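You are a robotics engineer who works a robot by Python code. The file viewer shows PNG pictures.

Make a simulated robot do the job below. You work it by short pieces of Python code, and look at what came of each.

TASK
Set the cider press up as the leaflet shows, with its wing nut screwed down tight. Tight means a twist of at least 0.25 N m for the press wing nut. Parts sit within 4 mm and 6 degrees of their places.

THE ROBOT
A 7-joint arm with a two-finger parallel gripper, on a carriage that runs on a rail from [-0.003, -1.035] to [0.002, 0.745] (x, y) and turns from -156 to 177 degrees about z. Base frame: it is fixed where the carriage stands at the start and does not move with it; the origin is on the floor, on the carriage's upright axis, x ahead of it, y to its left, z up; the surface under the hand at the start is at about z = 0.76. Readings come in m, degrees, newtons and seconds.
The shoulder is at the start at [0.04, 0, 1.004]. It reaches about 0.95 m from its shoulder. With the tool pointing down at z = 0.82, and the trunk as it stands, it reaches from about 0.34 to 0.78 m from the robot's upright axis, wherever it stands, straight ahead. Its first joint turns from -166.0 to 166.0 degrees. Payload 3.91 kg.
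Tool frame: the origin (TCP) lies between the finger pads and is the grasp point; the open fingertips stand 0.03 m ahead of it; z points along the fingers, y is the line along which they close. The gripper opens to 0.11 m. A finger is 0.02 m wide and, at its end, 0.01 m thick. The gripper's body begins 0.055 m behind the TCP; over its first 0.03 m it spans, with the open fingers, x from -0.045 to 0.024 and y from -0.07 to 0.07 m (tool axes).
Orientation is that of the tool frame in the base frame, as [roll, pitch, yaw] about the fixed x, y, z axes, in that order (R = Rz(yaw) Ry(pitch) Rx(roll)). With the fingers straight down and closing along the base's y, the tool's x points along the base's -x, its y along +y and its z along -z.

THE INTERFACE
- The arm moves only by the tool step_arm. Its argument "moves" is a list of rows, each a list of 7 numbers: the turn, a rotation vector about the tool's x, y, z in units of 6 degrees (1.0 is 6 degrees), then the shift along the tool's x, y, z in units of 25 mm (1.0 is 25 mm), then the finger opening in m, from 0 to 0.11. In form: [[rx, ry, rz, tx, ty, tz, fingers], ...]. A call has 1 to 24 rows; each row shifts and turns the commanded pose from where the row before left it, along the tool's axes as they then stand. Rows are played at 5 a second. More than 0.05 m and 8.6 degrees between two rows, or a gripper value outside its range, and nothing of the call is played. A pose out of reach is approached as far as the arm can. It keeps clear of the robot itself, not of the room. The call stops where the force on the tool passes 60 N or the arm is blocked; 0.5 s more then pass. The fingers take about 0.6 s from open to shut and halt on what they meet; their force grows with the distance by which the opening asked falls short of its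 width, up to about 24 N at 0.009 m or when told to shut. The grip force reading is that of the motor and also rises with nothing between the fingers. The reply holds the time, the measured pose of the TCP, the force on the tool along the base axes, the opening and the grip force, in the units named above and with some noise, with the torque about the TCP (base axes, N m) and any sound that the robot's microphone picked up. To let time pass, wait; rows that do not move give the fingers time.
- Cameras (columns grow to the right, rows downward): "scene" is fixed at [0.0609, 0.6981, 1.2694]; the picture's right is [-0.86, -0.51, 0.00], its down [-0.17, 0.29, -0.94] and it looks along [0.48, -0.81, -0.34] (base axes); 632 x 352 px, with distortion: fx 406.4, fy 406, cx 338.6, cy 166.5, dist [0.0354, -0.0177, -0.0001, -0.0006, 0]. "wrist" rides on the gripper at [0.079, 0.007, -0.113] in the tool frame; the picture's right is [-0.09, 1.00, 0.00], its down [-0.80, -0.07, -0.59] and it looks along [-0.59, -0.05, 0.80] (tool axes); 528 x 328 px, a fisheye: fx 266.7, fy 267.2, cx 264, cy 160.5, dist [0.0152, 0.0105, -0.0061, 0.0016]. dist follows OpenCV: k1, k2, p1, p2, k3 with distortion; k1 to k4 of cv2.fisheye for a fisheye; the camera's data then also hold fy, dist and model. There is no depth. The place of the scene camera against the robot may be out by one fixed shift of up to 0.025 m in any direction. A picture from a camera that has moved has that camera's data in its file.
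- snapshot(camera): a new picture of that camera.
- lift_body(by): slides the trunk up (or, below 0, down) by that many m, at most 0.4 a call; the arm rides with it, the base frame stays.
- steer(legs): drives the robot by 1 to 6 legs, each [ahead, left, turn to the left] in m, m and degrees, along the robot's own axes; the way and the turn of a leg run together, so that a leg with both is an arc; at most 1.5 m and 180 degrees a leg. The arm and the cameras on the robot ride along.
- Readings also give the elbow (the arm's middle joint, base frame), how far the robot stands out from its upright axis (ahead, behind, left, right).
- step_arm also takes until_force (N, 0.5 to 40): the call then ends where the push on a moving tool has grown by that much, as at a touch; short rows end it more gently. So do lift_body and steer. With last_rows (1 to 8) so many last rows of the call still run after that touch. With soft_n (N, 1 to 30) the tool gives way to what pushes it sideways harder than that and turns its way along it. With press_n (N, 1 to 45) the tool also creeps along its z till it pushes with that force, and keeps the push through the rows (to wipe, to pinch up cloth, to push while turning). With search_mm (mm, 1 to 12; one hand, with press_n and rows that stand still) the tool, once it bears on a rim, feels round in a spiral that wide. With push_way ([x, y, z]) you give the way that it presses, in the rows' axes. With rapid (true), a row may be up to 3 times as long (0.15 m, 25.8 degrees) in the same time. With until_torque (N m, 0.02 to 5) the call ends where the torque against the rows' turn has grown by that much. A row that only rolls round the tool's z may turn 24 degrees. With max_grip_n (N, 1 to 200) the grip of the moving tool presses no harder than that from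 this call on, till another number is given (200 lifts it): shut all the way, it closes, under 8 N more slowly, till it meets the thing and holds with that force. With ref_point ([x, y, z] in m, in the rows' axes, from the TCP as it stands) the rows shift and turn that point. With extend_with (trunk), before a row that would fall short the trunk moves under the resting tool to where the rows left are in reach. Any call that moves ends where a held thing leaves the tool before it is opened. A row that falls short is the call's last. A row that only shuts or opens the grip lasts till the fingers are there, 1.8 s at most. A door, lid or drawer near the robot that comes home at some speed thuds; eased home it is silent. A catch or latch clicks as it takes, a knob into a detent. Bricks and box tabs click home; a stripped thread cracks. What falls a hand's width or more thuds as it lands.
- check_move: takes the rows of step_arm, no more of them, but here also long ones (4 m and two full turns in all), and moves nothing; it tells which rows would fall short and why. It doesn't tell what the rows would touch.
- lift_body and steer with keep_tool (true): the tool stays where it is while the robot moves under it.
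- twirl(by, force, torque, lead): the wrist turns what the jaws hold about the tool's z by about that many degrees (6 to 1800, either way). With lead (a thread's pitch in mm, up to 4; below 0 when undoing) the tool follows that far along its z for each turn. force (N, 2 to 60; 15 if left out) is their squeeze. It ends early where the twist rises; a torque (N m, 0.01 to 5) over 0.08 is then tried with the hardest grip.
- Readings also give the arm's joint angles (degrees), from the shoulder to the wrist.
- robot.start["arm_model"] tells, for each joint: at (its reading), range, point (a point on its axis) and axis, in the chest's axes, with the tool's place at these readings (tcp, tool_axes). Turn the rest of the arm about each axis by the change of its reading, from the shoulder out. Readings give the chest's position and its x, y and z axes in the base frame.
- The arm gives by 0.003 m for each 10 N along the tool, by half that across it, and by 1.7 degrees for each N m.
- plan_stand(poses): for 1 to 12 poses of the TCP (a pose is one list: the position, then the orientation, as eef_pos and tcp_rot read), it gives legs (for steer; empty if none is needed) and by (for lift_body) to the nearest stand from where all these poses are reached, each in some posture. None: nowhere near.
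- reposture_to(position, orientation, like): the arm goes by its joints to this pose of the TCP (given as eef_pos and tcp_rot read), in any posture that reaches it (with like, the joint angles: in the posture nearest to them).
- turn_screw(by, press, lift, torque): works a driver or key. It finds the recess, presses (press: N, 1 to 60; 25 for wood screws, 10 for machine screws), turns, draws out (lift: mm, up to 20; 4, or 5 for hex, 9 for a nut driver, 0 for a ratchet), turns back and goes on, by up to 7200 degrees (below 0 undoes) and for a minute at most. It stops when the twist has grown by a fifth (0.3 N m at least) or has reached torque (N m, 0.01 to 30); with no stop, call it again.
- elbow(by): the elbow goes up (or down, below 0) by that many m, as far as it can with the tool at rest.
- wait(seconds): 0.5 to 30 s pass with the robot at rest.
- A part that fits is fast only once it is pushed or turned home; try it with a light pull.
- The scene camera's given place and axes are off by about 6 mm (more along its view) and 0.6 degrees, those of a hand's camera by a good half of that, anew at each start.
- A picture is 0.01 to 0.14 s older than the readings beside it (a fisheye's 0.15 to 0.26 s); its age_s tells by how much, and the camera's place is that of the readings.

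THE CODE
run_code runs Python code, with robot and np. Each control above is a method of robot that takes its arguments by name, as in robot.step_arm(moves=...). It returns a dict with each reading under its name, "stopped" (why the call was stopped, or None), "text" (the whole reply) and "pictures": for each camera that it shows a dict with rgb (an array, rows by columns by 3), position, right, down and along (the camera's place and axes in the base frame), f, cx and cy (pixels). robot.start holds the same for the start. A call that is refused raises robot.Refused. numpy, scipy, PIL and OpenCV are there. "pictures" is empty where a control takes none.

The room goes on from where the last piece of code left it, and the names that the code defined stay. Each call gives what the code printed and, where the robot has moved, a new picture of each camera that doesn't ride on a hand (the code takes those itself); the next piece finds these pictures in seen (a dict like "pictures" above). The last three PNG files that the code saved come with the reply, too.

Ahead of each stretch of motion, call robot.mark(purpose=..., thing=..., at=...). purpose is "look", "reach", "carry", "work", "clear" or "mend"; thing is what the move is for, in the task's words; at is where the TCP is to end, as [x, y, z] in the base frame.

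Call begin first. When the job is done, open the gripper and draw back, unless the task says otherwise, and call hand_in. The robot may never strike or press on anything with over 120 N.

Request:
begin()

```text
The code runs in /workdir/runs/start0.
time: 0.0
eef_pos: [0.3609, 0.2074, 1.2625]
tcp_rot: [179.9, 0.0, 179.9]
contact_force: [0.9, 0.1, 0.1]
moment: [0.03, 0.03, 0.01]
gripper_width: 0.1099
grasp_force: 0.1
joint angles: [-28.1, -1.3, 4.7, 84.0, 0.1, 97.2, 32.8]
elbow: [0.0659, 0.0173, 1.3876]
trunk travel left (down, up): [-0.449, 0.141]
robot x, y, heading: [-0.0001, 0.0012, -0.1]
stands out: [0.414, 0.209, 0.955, 1.245]
chest position: [0.0006, 0.0009, 1.0049]
chest axes: [[1.0, 0.0, 0.0], [0.0, 1.0, 0.0], [0.0, 0.0, 1.0]]
at 0 s; pictures: scene
```

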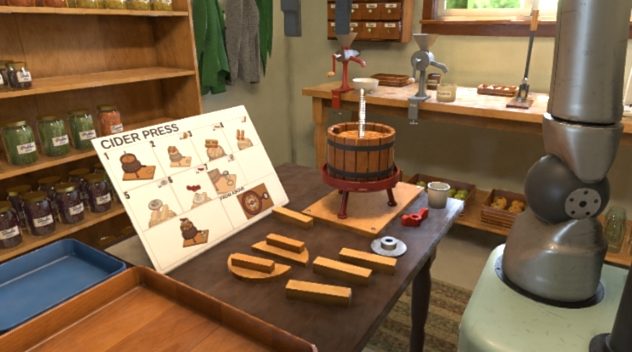

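```python
from PIL import Image
import cv2
print(robot.start.keys())
print(robot.start['arm_model'])
s=robot.snapshot(camera='scene'); w=robot.snapshot(camera='wrist')
print(s['text']); print(w['text'])
P=s['pictures']['scene']; W=w['pictures']['wrist']
print({k:v for k,v in P.items() if k!='rgb'})
print({k:v for k,v in W.items() if k!='rgb'})
Image.fromarray(P['rgb']).resize((1896,1056),Image.LANCZOS).save('s.png')
Image.fromarray(W['rgb']).resize((1584,984),Image.LANCZOS).save('w.png')
```

```text
dict_keys(['stopped', 'text', 'time', 'eef_pos', 'tcp_rot', 'contact_force', 'moment', 'gripper_width', 'grasp_force', 'joint angles', 'elbow', 'trunk travel left (down, up)', 'robot x, y, heading', 'stands out', 'chest position', 'chest axes', 'pictures', 'arm_model'])
{'at': [-28.13, -1.26, 4.7, 84.05, 0.1, 97.2, 32.85], 'range': [[-164.0, 164.0], [-84.0, 118.0], [-147.0, 147.0], [2.0, 147.0], [-164.0, 164.0], [-115.0, 115.0], [-172.0, 172.0]], 'point': [[0.04, 0.0, -0.16], [0.04, 0.0, 0.0], [0.0378, -0.0012, 0.114], [0.0644, 0.0166, 0.3807], [0.1564, 0.076, 0.4327], [0.3605, 0.2078, 0.4634], [0.3605, 0.2078, 0.3934]], 'axis': [[0.0, 0.0, -1.0], [-0.4715, 0.8819, 0.0], [-0.0193, -0.0103, 0.9998], [-0.5422, 0.8403, -0.0018], [0.8335, 0.5381, 0.1254], [-0.5424, 0.8401, -0.0001], [0.0001, 0.0, -1.0]], 'slides': [False, False, False, False, False, False, False], 'tcp': [0.3605, 0.2078, 0.2584], 'tool_axes': [[-1.0, 0.0, -0.0001], [0.0, 1.0, 0.0], [0.0001, 0.0, -1.0]]}
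taken
taken
{'position': array([0.0609, 0.6981, 1.2694]), 'right': array([-0.8607, -0.5091,  0.    ]), 'down': array([-0.1707,  0.2886, -0.9421]), 'along': array([ 0.4796, -0.8109, -0.3353]), 'f': 406.4, 'cx': 338.6, 'cy': 166.5, 'fy': 406.0, 'dist': array([ 0.0354, -0.0177, -0.0001, -0.0006,  0.    ]), 'model': 'radial', 'age_s': 0.069}
{'position': array([0.2828, 0.2124, 1.3744]), 'right': array([8.810e-02, 9.961e-01, 4.000e-04]), 'down': array([ 0.8011, -0.0712,  0.5942]), 'along': array([ 0.5919, -0.0521, -0.8043]), 'f': 266.7, 'cx': 264.0, 'cy': 160.5, 'fy': 267.2, 'dist': array([ 0.0152,  0.0105, -0.0061,  0.0016]), 'model': 'fisheye', 'age_s': 0.24}
at 0 s; pictures: s.png, w.png
```

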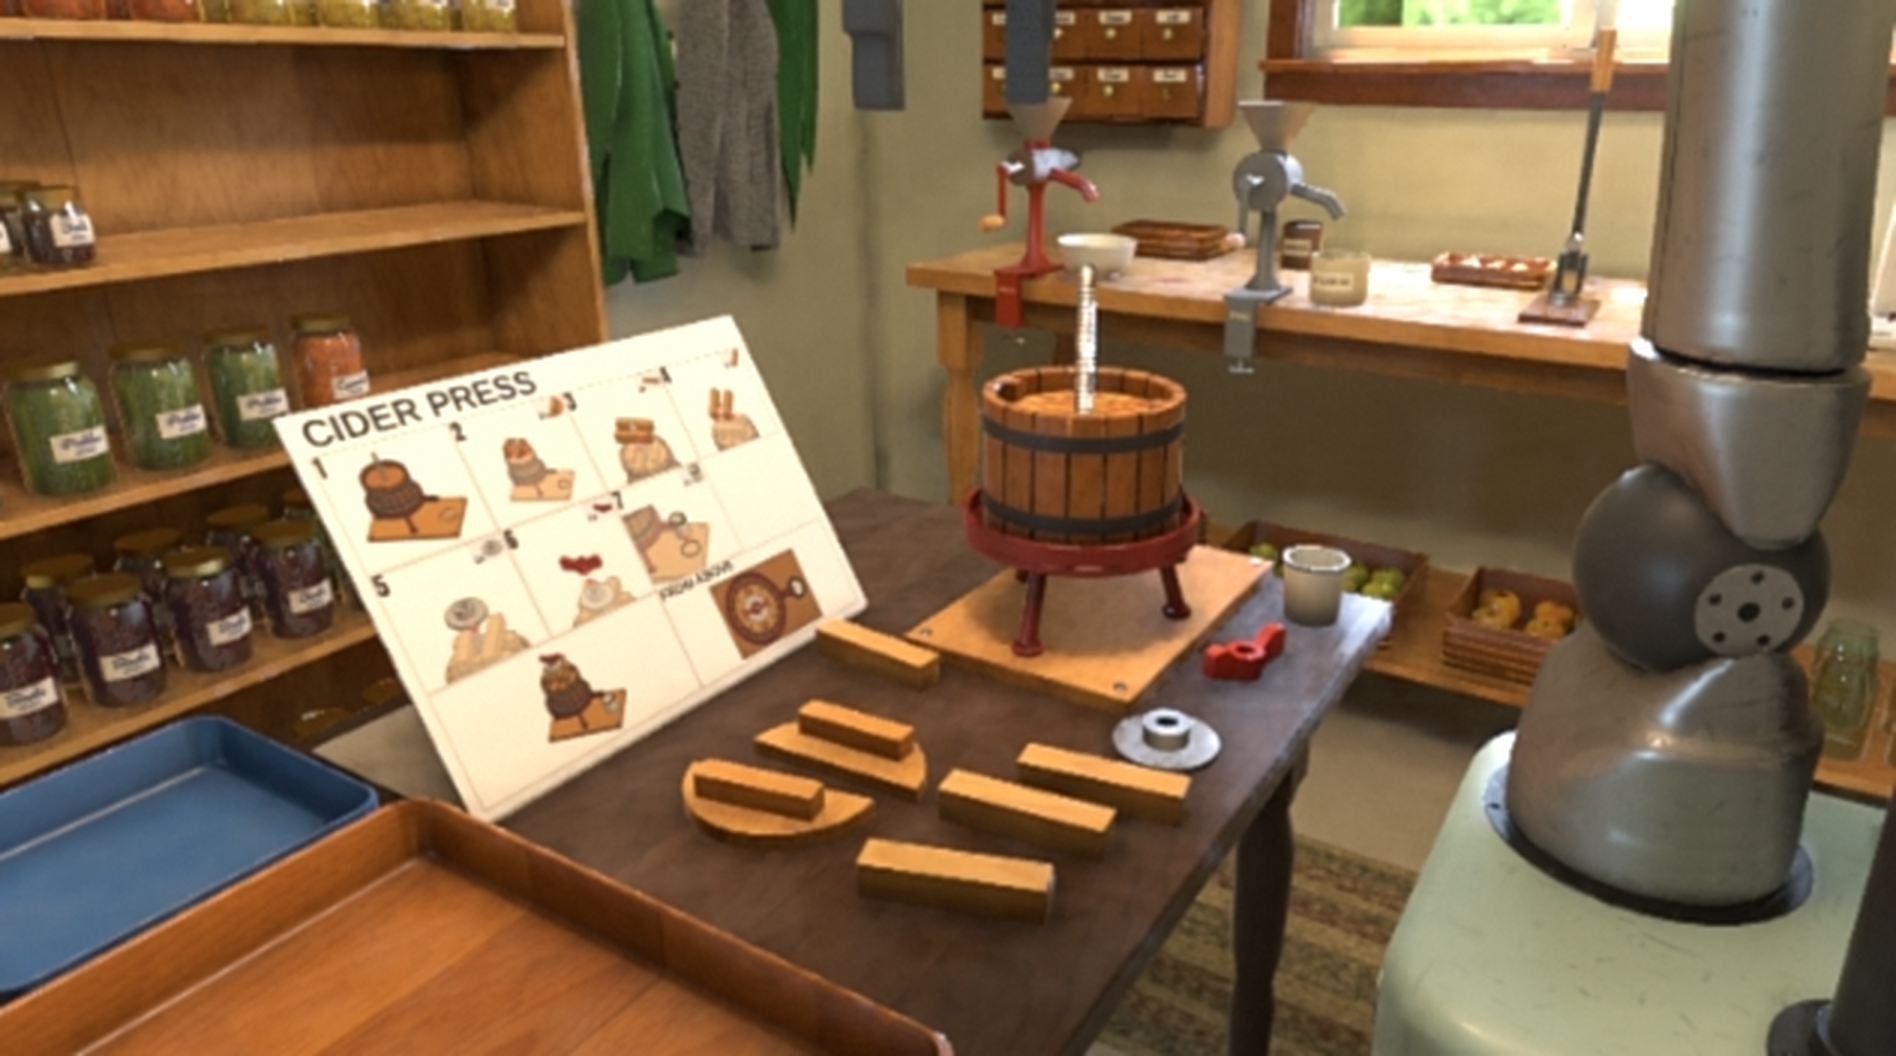

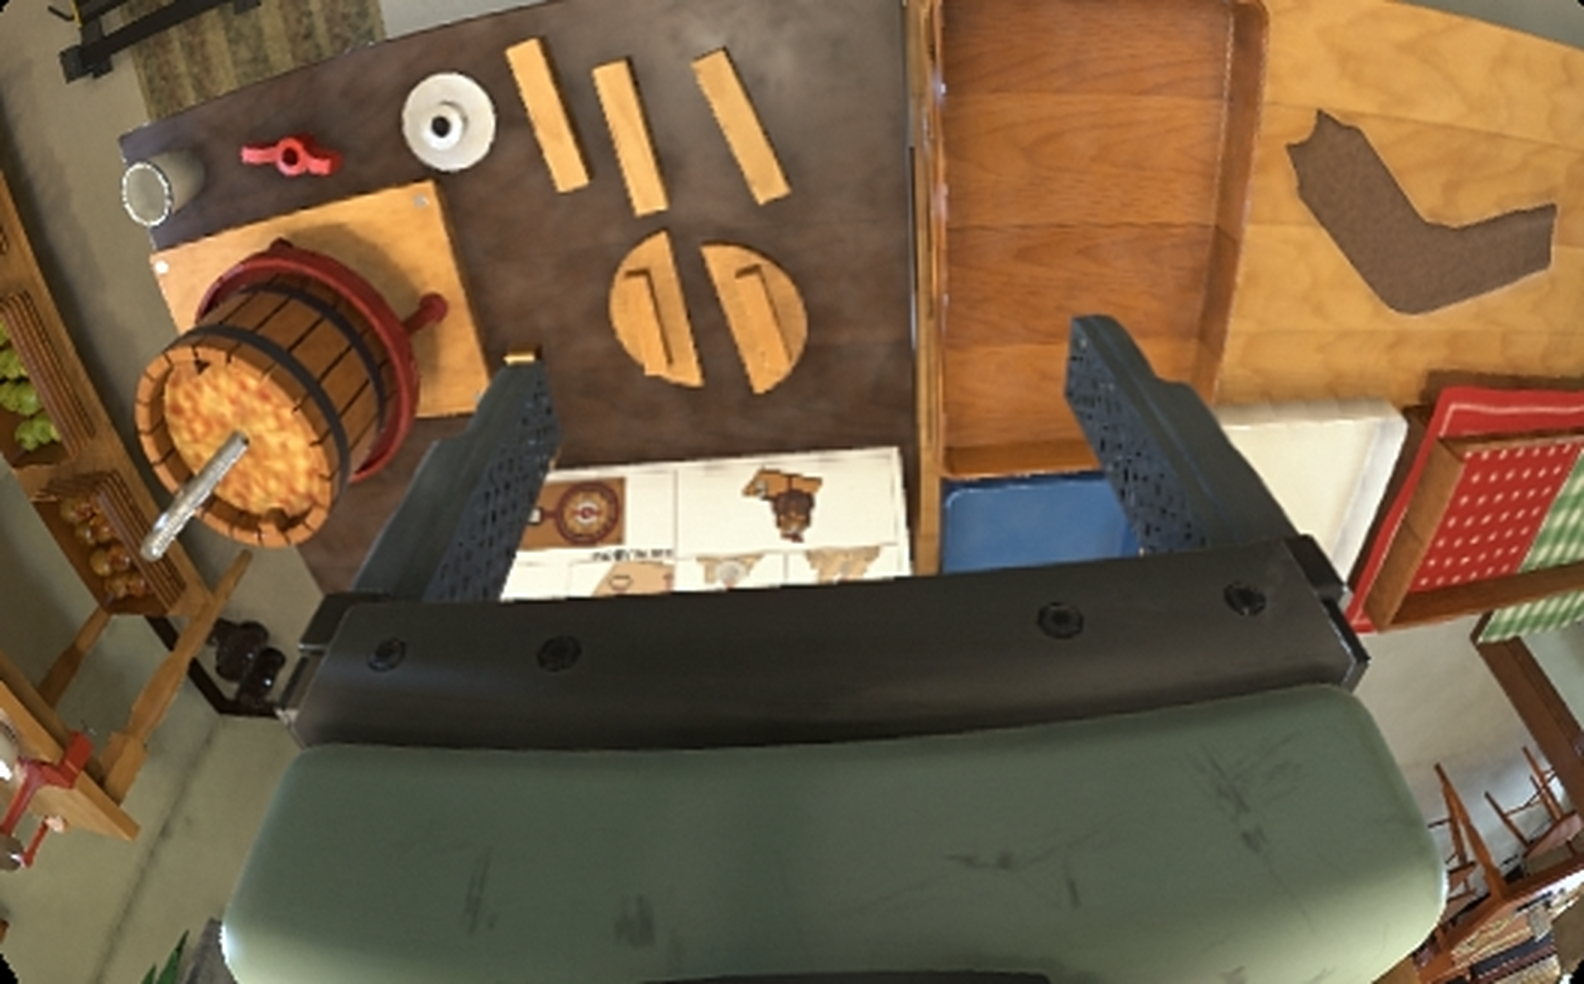

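```python
def avg(cam,n=12):
    ims=[]
    for i in range(n):
        p=robot.snapshot(camera=cam)['pictures'][cam]
        ims.append(p['rgb'].astype(np.float32))
    q=dict(p); q['rgb']=np.clip(np.mean(ims,0),0,255).round().astype(np.uint8); q['f32']=np.mean(ims,0)
    print('std',np.std(ims,0).mean())
    return q
S0=avg('scene',16); W0=avg('wrist',16)
src=np.float32([[274,418],[731,315],[868,606],[481,822]])/3-1/3
dst=np.float32([[0,0],[1800,0],[1800,1300],[0,1300]])
H=cv2.getPerspectiveTransform(src,dst)
im=cv2.warpPerspective(S0['f32'],H,(1800,1300),flags=cv2.INTER_LANCZOS4)
Image.fromarray(np.clip(im,0,255).astype(np.uint8)).save('leaf.png')
def crop(P,x0,y0,x1,y1,k,name):
    a=P['rgb'][y0:y1,x0:x1]
    Image.fromarray(a).resize(((x1-x0)*k,(y1-y0)*k),Image.BICUBIC).save(name)
crop(W0,160,140,310,205,12,'wleaf.png')
crop(S0,290,75,475,265,8,'press.png')
```

```text
std 0.75487924
std 4.596252
at 0 s; pictures: leaf.png, wleaf.png, press.png
```

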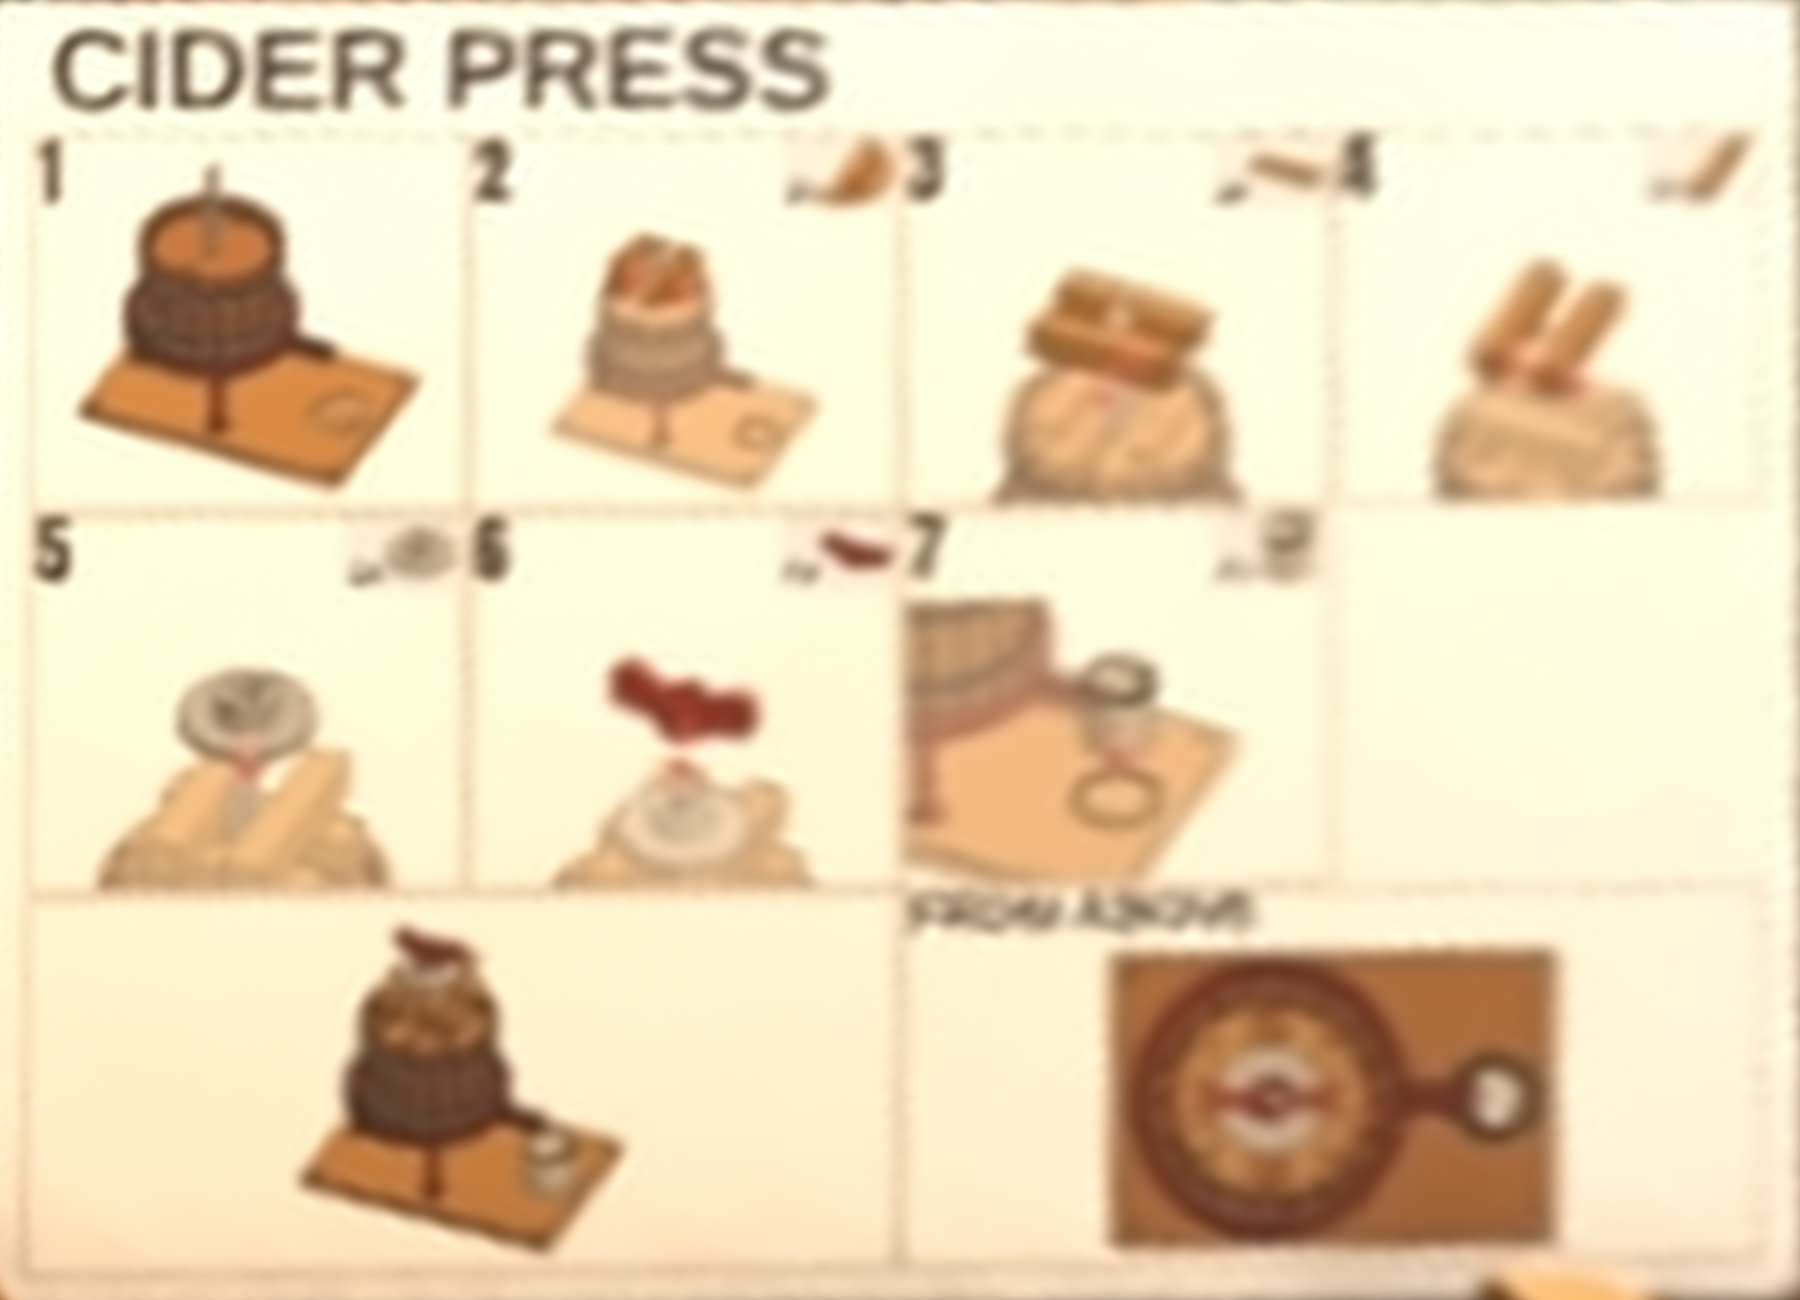

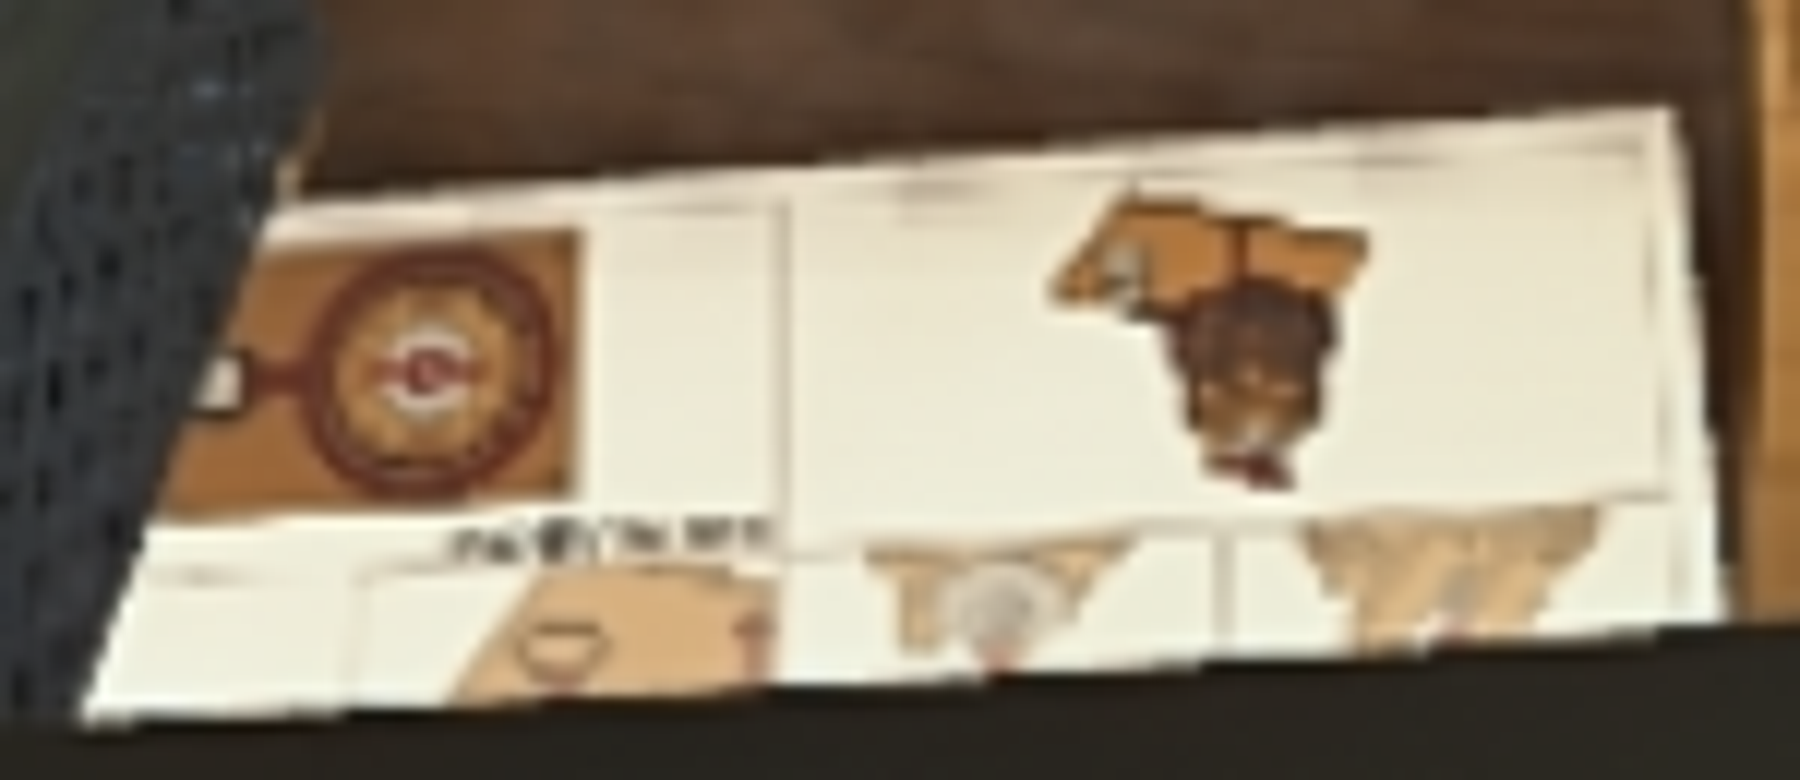

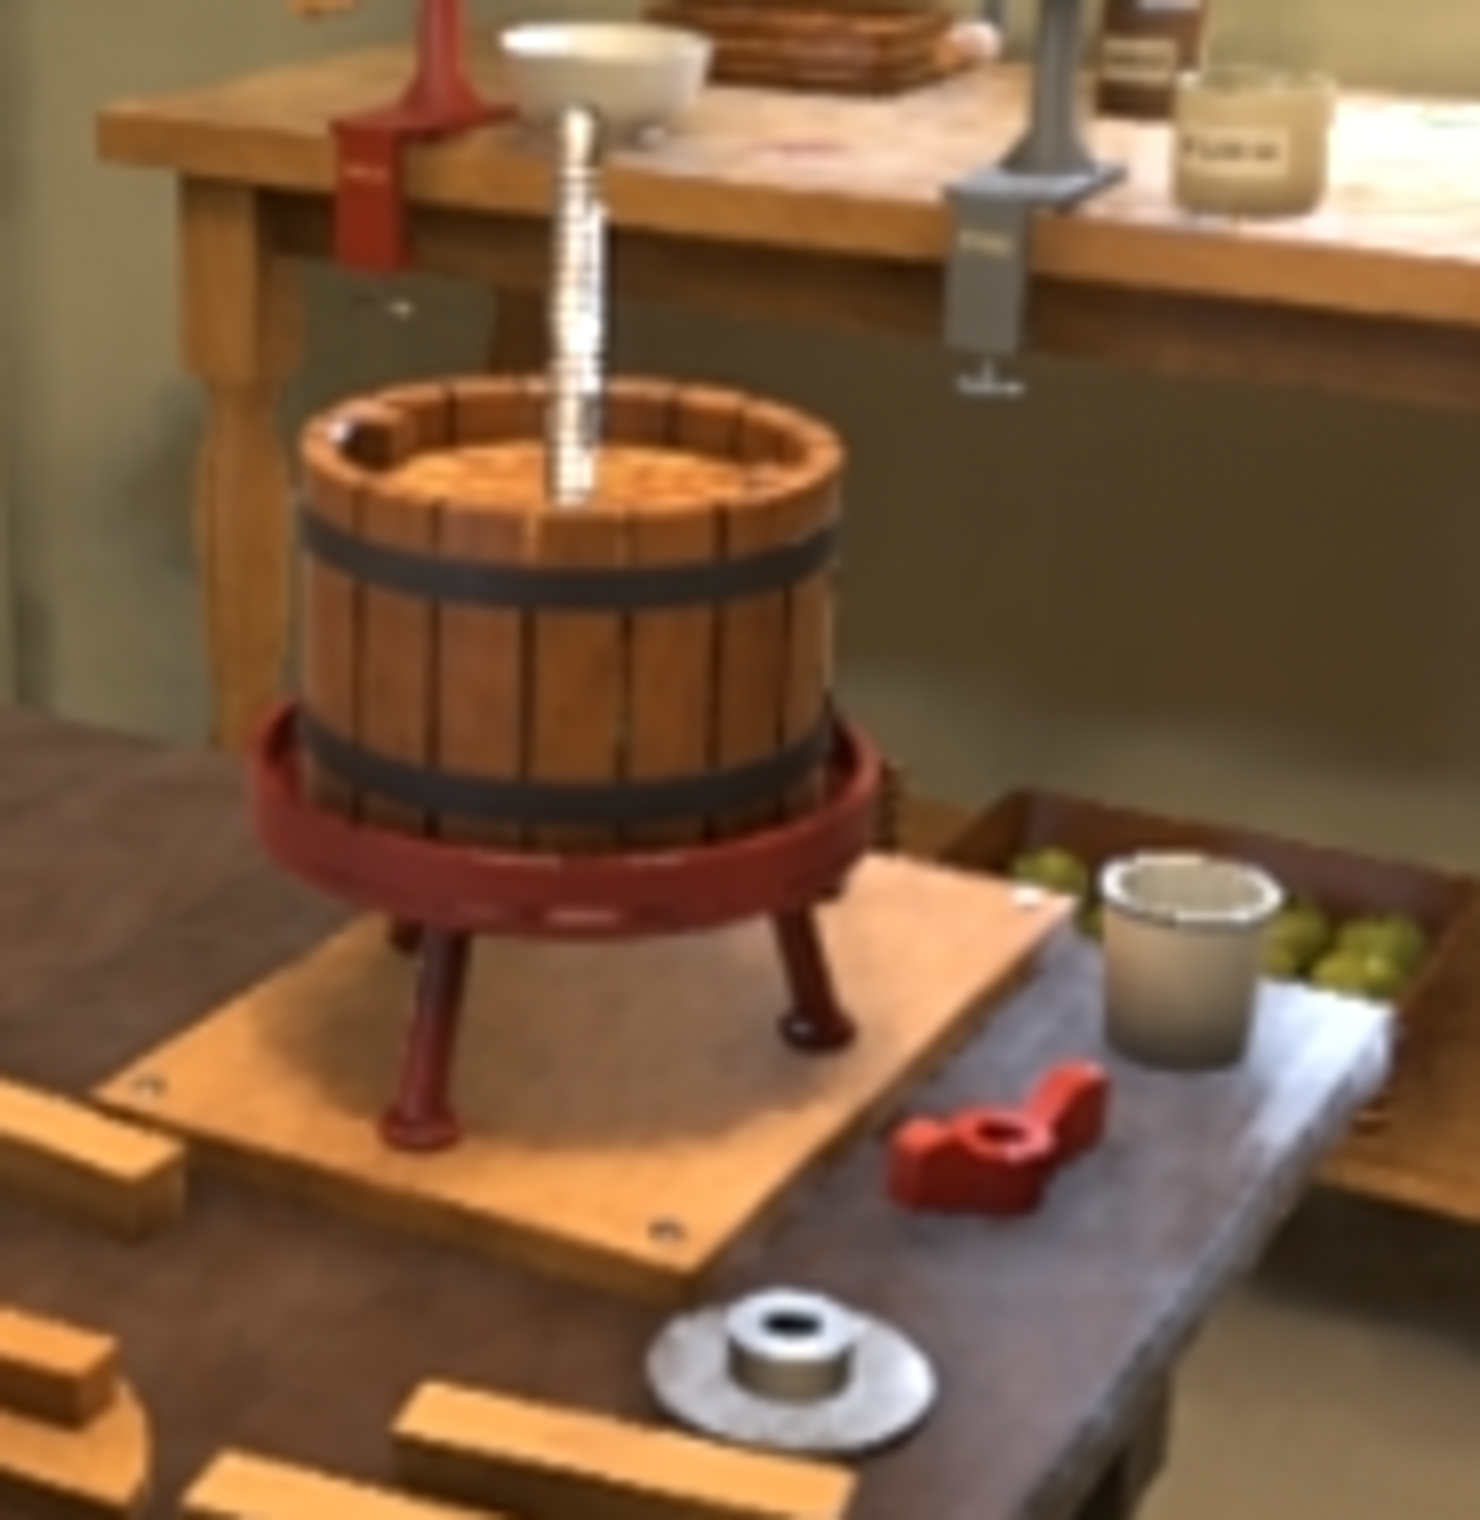

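```python
from scipy.spatial.transform import Rotation as Rot
from scipy.optimize import least_squares
def Kof(P): return np.array([[P['f'],0,P['cx']],[0,P['fy'],P['cy']],[0,0,1.]])
def Rof(P):
    R=np.array([P['right'],P['down'],P['along']],float).T
    u,_,vt=np.linalg.svd(R); return u@vt
def proj(P,X):
    X=np.asarray(X,float); sh=X.shape[:-1]
    c=(X.reshape(-1,3)-P['position'])@Rof(P)
    d=P['dist']
    if P['model']=='fisheye':
        r=np.hypot(c[:,0],c[:,1]); th=np.arctan2(r,c[:,2])
        td=th*(1+d[0]*th**2+d[1]*th**4+d[2]*th**6+d[3]*th**8)
        x=c[:,0]/np.maximum(r,1e-12)*td; y=c[:,1]/np.maximum(r,1e-12)*td
    else:
        a=c[:,0]/c[:,2]; b=c[:,1]/c[:,2]; r2=a*a+b*b
        k=1+d[0]*r2+d[1]*r2**2+d[4]*r2**3
        x=a*k+2*d[2]*a*b+d[3]*(r2+2*a*a); y=b*k+d[2]*(r2+2*b*b)+2*d[3]*a*b
    return np.stack([P['f']*x+P['cx'],P['fy']*y+P['cy']],-1).reshape(sh+(2,))
def ray(P,uv):
    uv=np.asarray(uv,float).reshape(-1,2); d=P['dist']
    if P['model']=='fisheye':
        x=(uv[:,0]-P['cx'])/P['f']; y=(uv[:,1]-P['cy'])/P['fy']; td=np.hypot(x,y); th=td.copy()
        for i in range(20): th=td/(1+d[0]*th**2+d[1]*th**4+d[2]*th**6+d[3]*th**8)
        s=np.sin(th)/np.maximum(td,1e-12); c=np.stack([x*s,y*s,np.cos(th)],-1)
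    else:
        n=cv2.undistortPoints(uv.reshape(-1,1,2),Kof(P),np.array(d)).reshape(-1,2)
        c=np.c_[n,np.ones(len(n))]; c/=np.linalg.norm(c,axis=1)[:,None]
    return c@Rof(P).T
def onz(P,uv,z):
    r=ray(P,uv); t=(z-P['position'][2])/r[:,2]
    return np.squeeze(P['position']+r*t[:,None])
def tri(obs):
    A=np.zeros((3,3)); b=np.zeros(3)
    for P,uv in obs:
        r=ray(P,uv)[0]; M=np.eye(3)-np.outer(r,r); A+=M; b+=M@P['position']
    X=np.linalg.solve(A,b)
    return X,[np.round(proj(P,X)-uv,1) for P,uv in obs]
def ortho(P,z,x0,x1,y0,y1,res=0.0005,name=None,grid=0.05):
    # picture: up = +x, right = -y
    xs=np.arange(x1,x0,-res); ys=np.arange(y1,y0,-res)
    X,Y=np.meshgrid(xs,ys,indexing='ij')
    uv=proj(P,np.stack([X,Y,np.full_like(X,z)],-1)).astype(np.float32)
    im=cv2.remap(P['rgb'],uv[...,0],uv[...,1],cv2.INTER_CUBIC)
    if grid:
        ov=im.copy()
        for x in np.arange(np.ceil(x0/grid)*grid,x1,grid):
            r=int(round((x1-x)/res)); cv2.line(ov,(0,r),(im.shape[1],r),(0,255,255),1); cv2.putText(im,'%.3f'%x,(2,r-3),0,0.5,(0,255,255),1);cv2.putText(ov,'%.3f'%x,(2,r-3),0,0.5,(0,255,255),1)
        for y in np.arange(np.ceil(y0/grid)*grid,y1,grid):
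            c=int(round((y1-y)/res)); cv2.line(ov,(c,0),(c,im.shape[0]),(0,255,255),1); cv2.putText(im,'%.3f'%y,(c+2,14),0,0.5,(0,255,255),1);cv2.putText(ov,'%.3f'%y,(c+2,14),0,0.5,(0,255,255),1)
        im=cv2.addWeighted(im,0.65,ov,0.35,0)
    if name: Image.fromarray(im).save(name)
    return im
np.set_printoptions(precision=4,suppress=True)
def u3(p): return (np.array(p,float)+0.5)/3-0.5
for nm,a,b in [('washer hole',(1166,720),(441,126)),('spindle top',(1087,268),(150,552)),('screw1',(1119,686),(421,202)),('screw2',(1255,560),(161,267)),('nut hole',(1244,649),(290,157)),('cup top',(1316,557),(147,193)),('blkC corner',(1053,866),(724,47)),('blkC corner2',(857,862),(790,192)),('blkA corner',(1191,777),(506,50)),('spindle base',(1085,412),(240,440))]:
    print(nm,*tri([(S0,u3(a)),(W0,u3(b))]))
ortho(W0,0.78,0.2,0.8,-0.35,0.35,0.0005,'o1.png'); ortho(S0,0.78,0.2,0.8,-0.35,0.35,0.0005,'o2.png')
crop(W0,30,0,290,200,7,'wc.png')
```

```text
washer hole [ 0.3615 -0.044   0.8164] [array([ 4.2, -0.1]), array([2.6, 3.1])]
spindle top [ 0.4918 -0.1526  1.1216] [array([3.3, 0.2]), array([3.2, 3.3])]
screw1 [ 0.416  -0.0771  0.8138] [array([4., 0.]), array([2.5, 3. ])]
screw2 [ 0.4094 -0.3508  0.8255] [array([ 2.2, -0.3]), array([1.6, 1.5])]
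nut hole [ 0.3536 -0.1781  0.8194] [array([ 3.1, -0.4]), array([2.1, 2.3])]
cup top [ 0.3378 -0.2989  0.862 ] [array([ 2. , -0.4]), array([1.5, 1.4])]
blkC corner [0.3389 0.1678 0.8302] [array([5.5, 0.4]), array([2.7, 4. ])]
blkC corner2 [0.4523 0.2025 0.8107] [array([6.8, 1.3]), array([3.3, 4.8])]
blkA corner [0.3169 0.0162 0.8155] [array([ 4.3, -0.2]), array([2.4, 3.1])]
spindle base [ 0.4975 -0.1655  1.0023] [array([3.2, 0.2]), array([2.6, 2.9])]
at 0 s; pictures: o1.png, o2.png, wc.png
```

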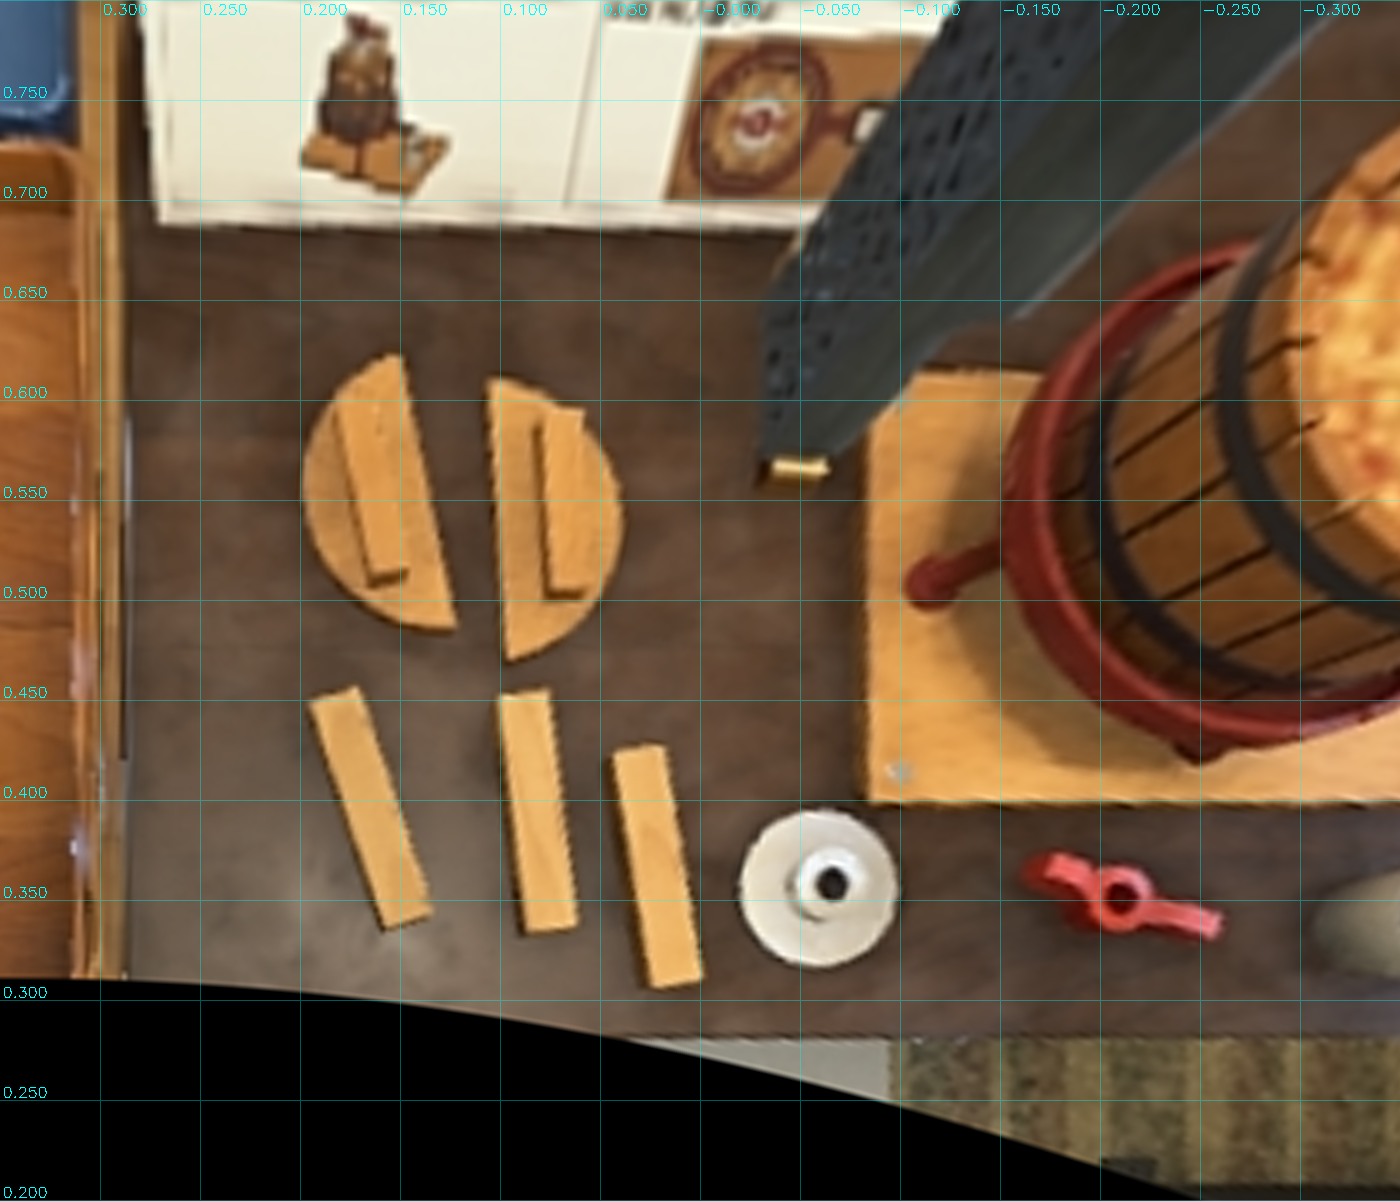

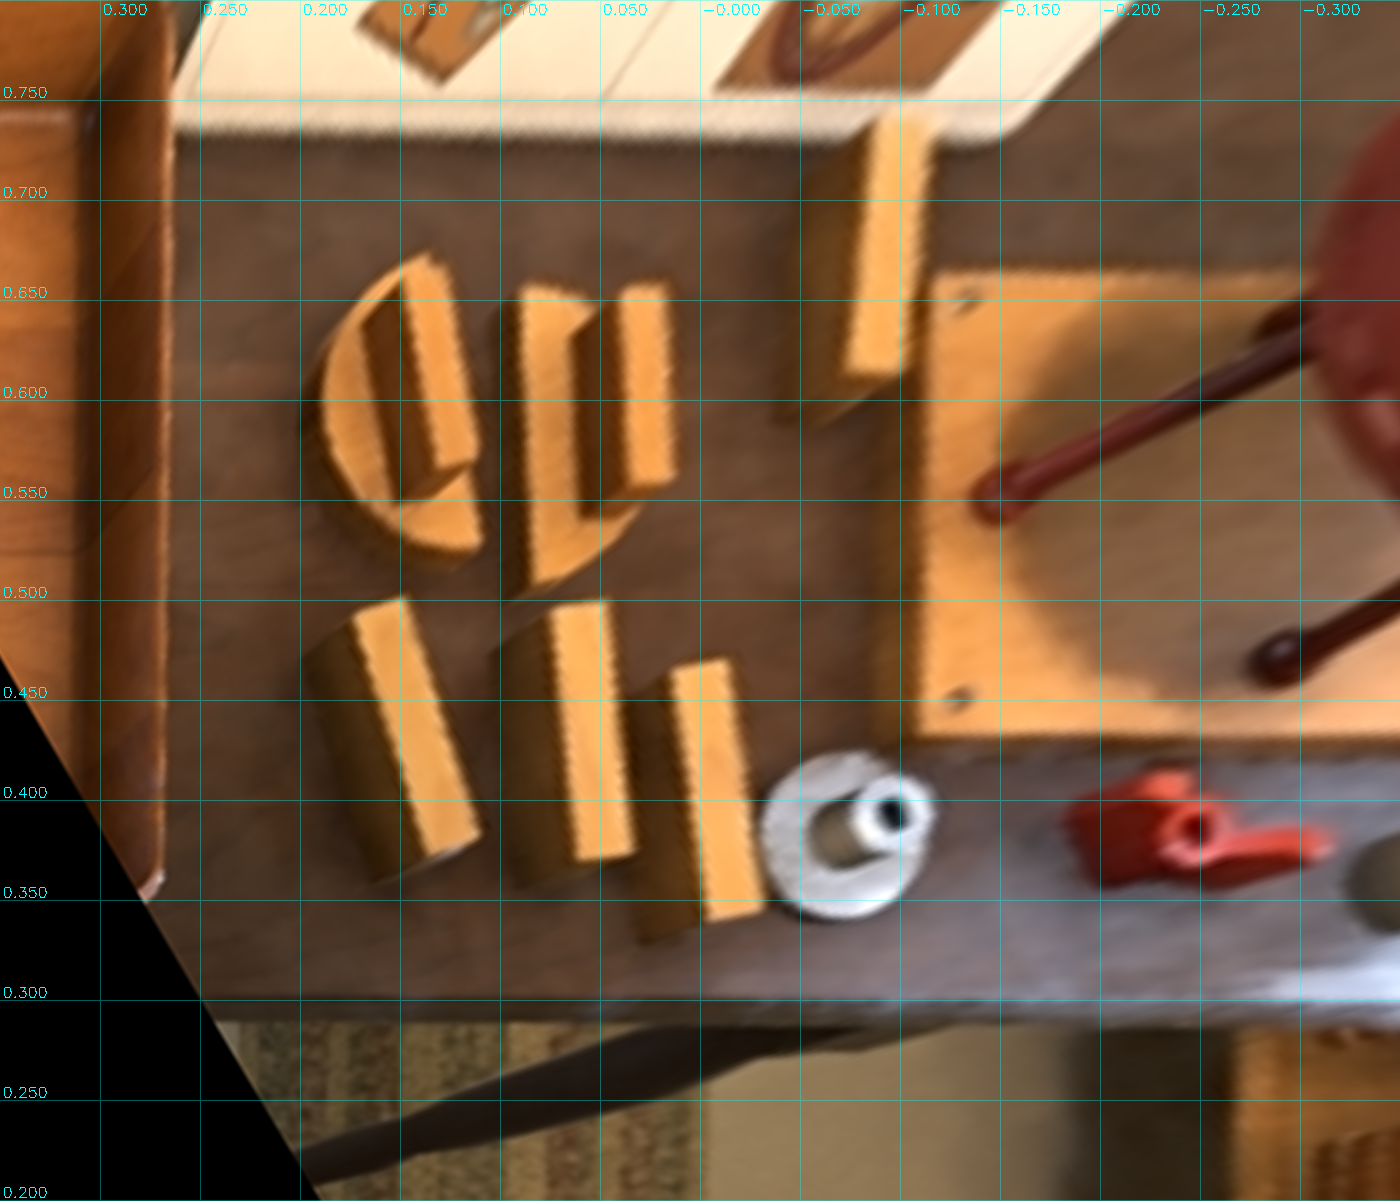

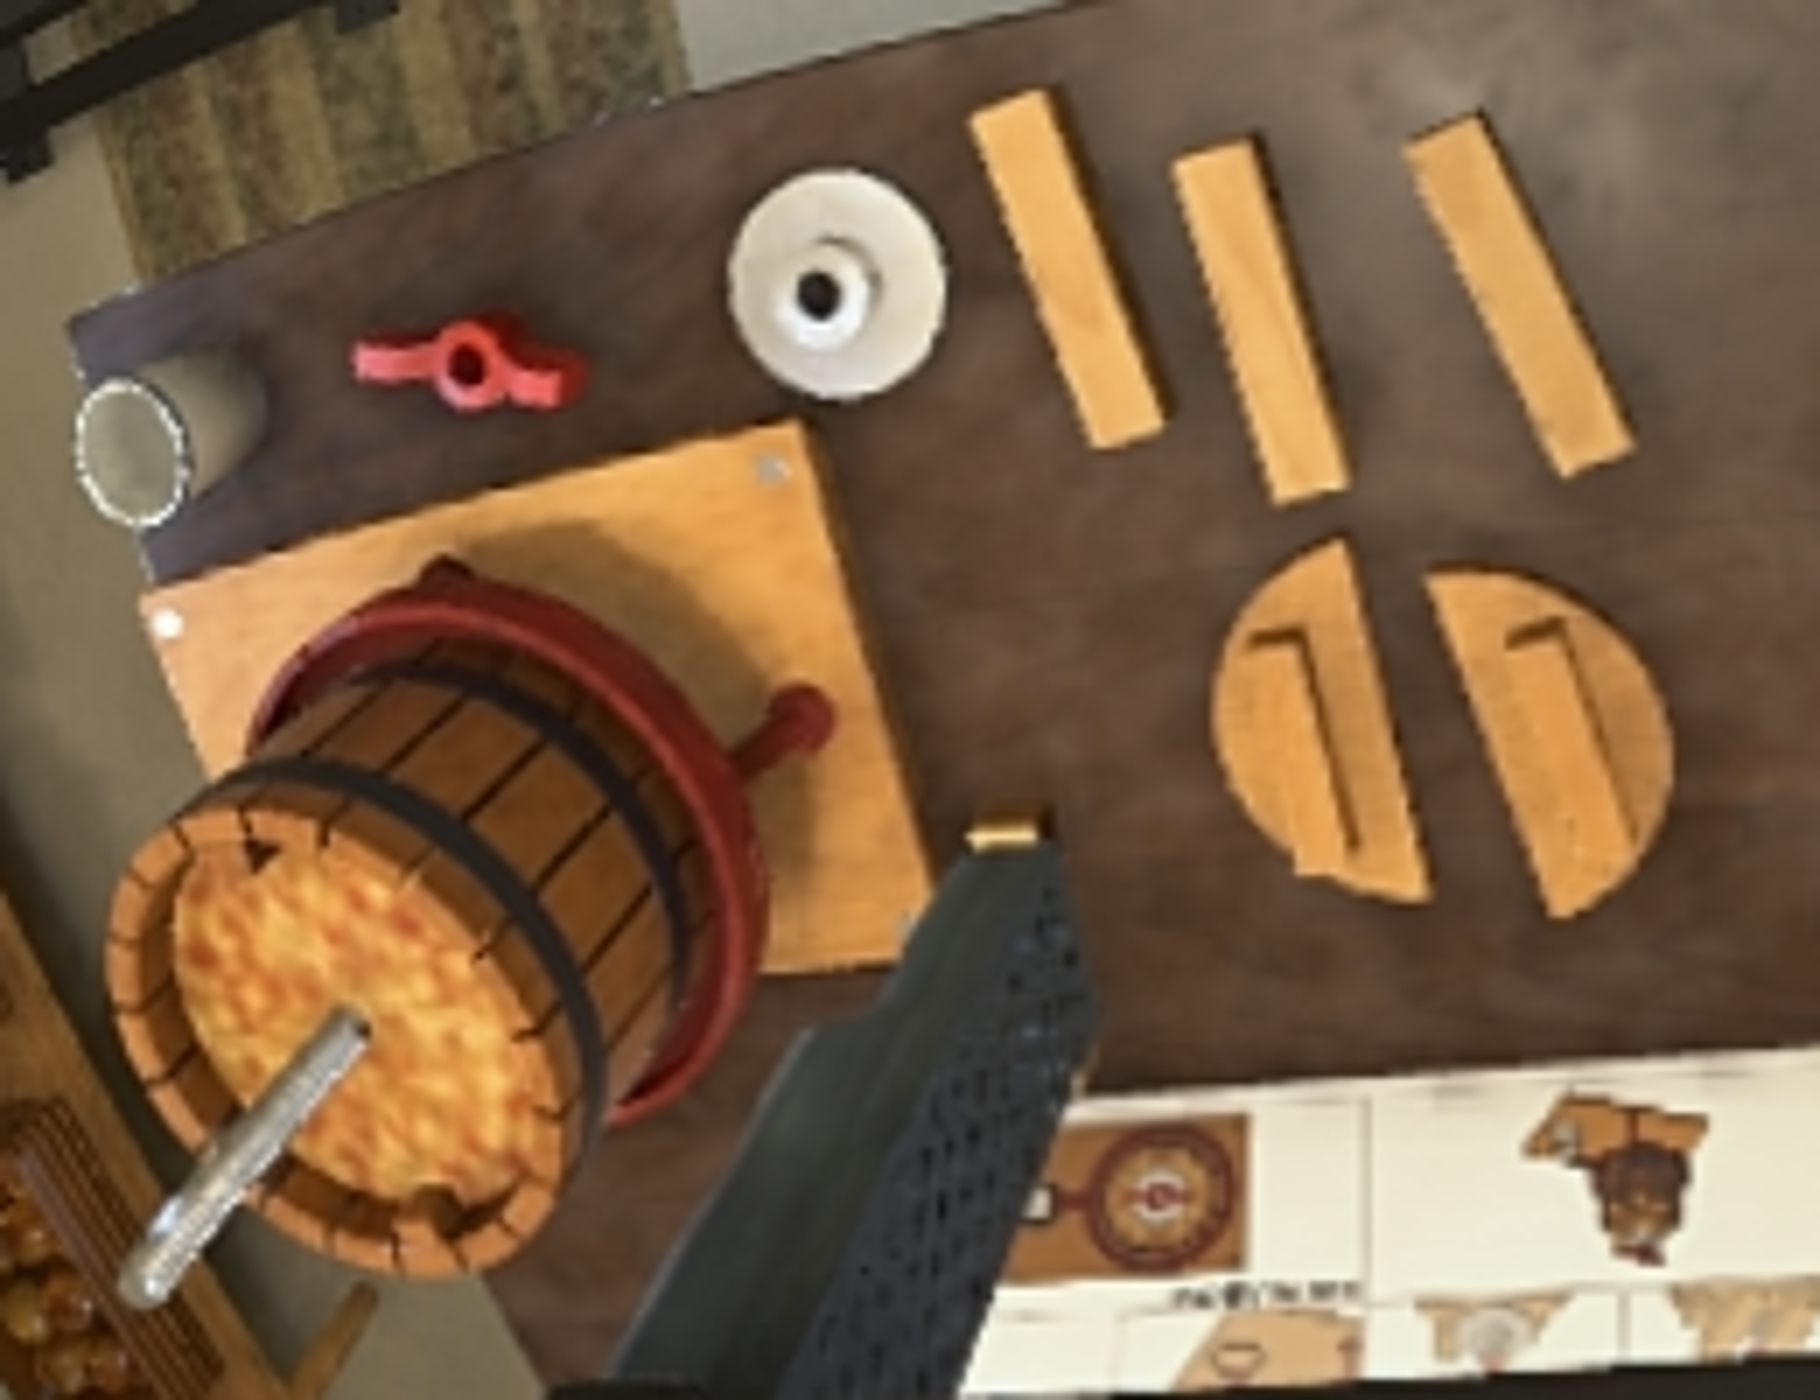

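```python
def cropg(P,x0,y0,x1,y1,k,name,pts=None,lines=None,g=10,gain=1.0):
    a=P['rgb'][y0:y1,x0:x1]
    im=np.array(Image.fromarray(a).resize(((x1-x0)*k,(y1-y0)*k),Image.BICUBIC))
    if gain!=1: im=(255*(im/255.)**(1/gain)).astype(np.uint8)
    f=lambda p:((np.asarray(p,float)-[x0,y0]+0.5)*k-0.5)
    if g:
        for x in range((x0//g+1)*g,x1,g):
            c=int(f([x,0])[0]); cv2.line(im,(c,0),(c,8),(0,255,255),1); cv2.putText(im,str(x),(c-12,22),0,0.45,(0,255,255),1)
        for y in range((y0//g+1)*g,y1,g):
            r=int(f([0,y])[1]); cv2.line(im,(0,r),(8,r),(0,255,255),1); cv2.putText(im,str(y),(10,r+5),0,0.45,(0,255,255),1)
    if lines is not None:
        for L in lines: cv2.polylines(im,[np.round(f(L)*16).astype(np.int32)],False,(0,255,0),1,cv2.LINE_AA,4)
    if pts is not None:
        for p in pts: cv2.drawMarker(im,tuple(int(v) for v in np.round(f(p))),(0,255,255),cv2.MARKER_CROSS,9,1)
    if name: Image.fromarray(im).save(name)
    return im
cropg(S0,220,195,410,315,10,'a.png')
cropg(W0,160,5,280,140,11,'b.png')
cropg(S0,270,0,400,150,10,'c.png')
```

```text
at 0 s; pictures: a.png, b.png, c.png
```

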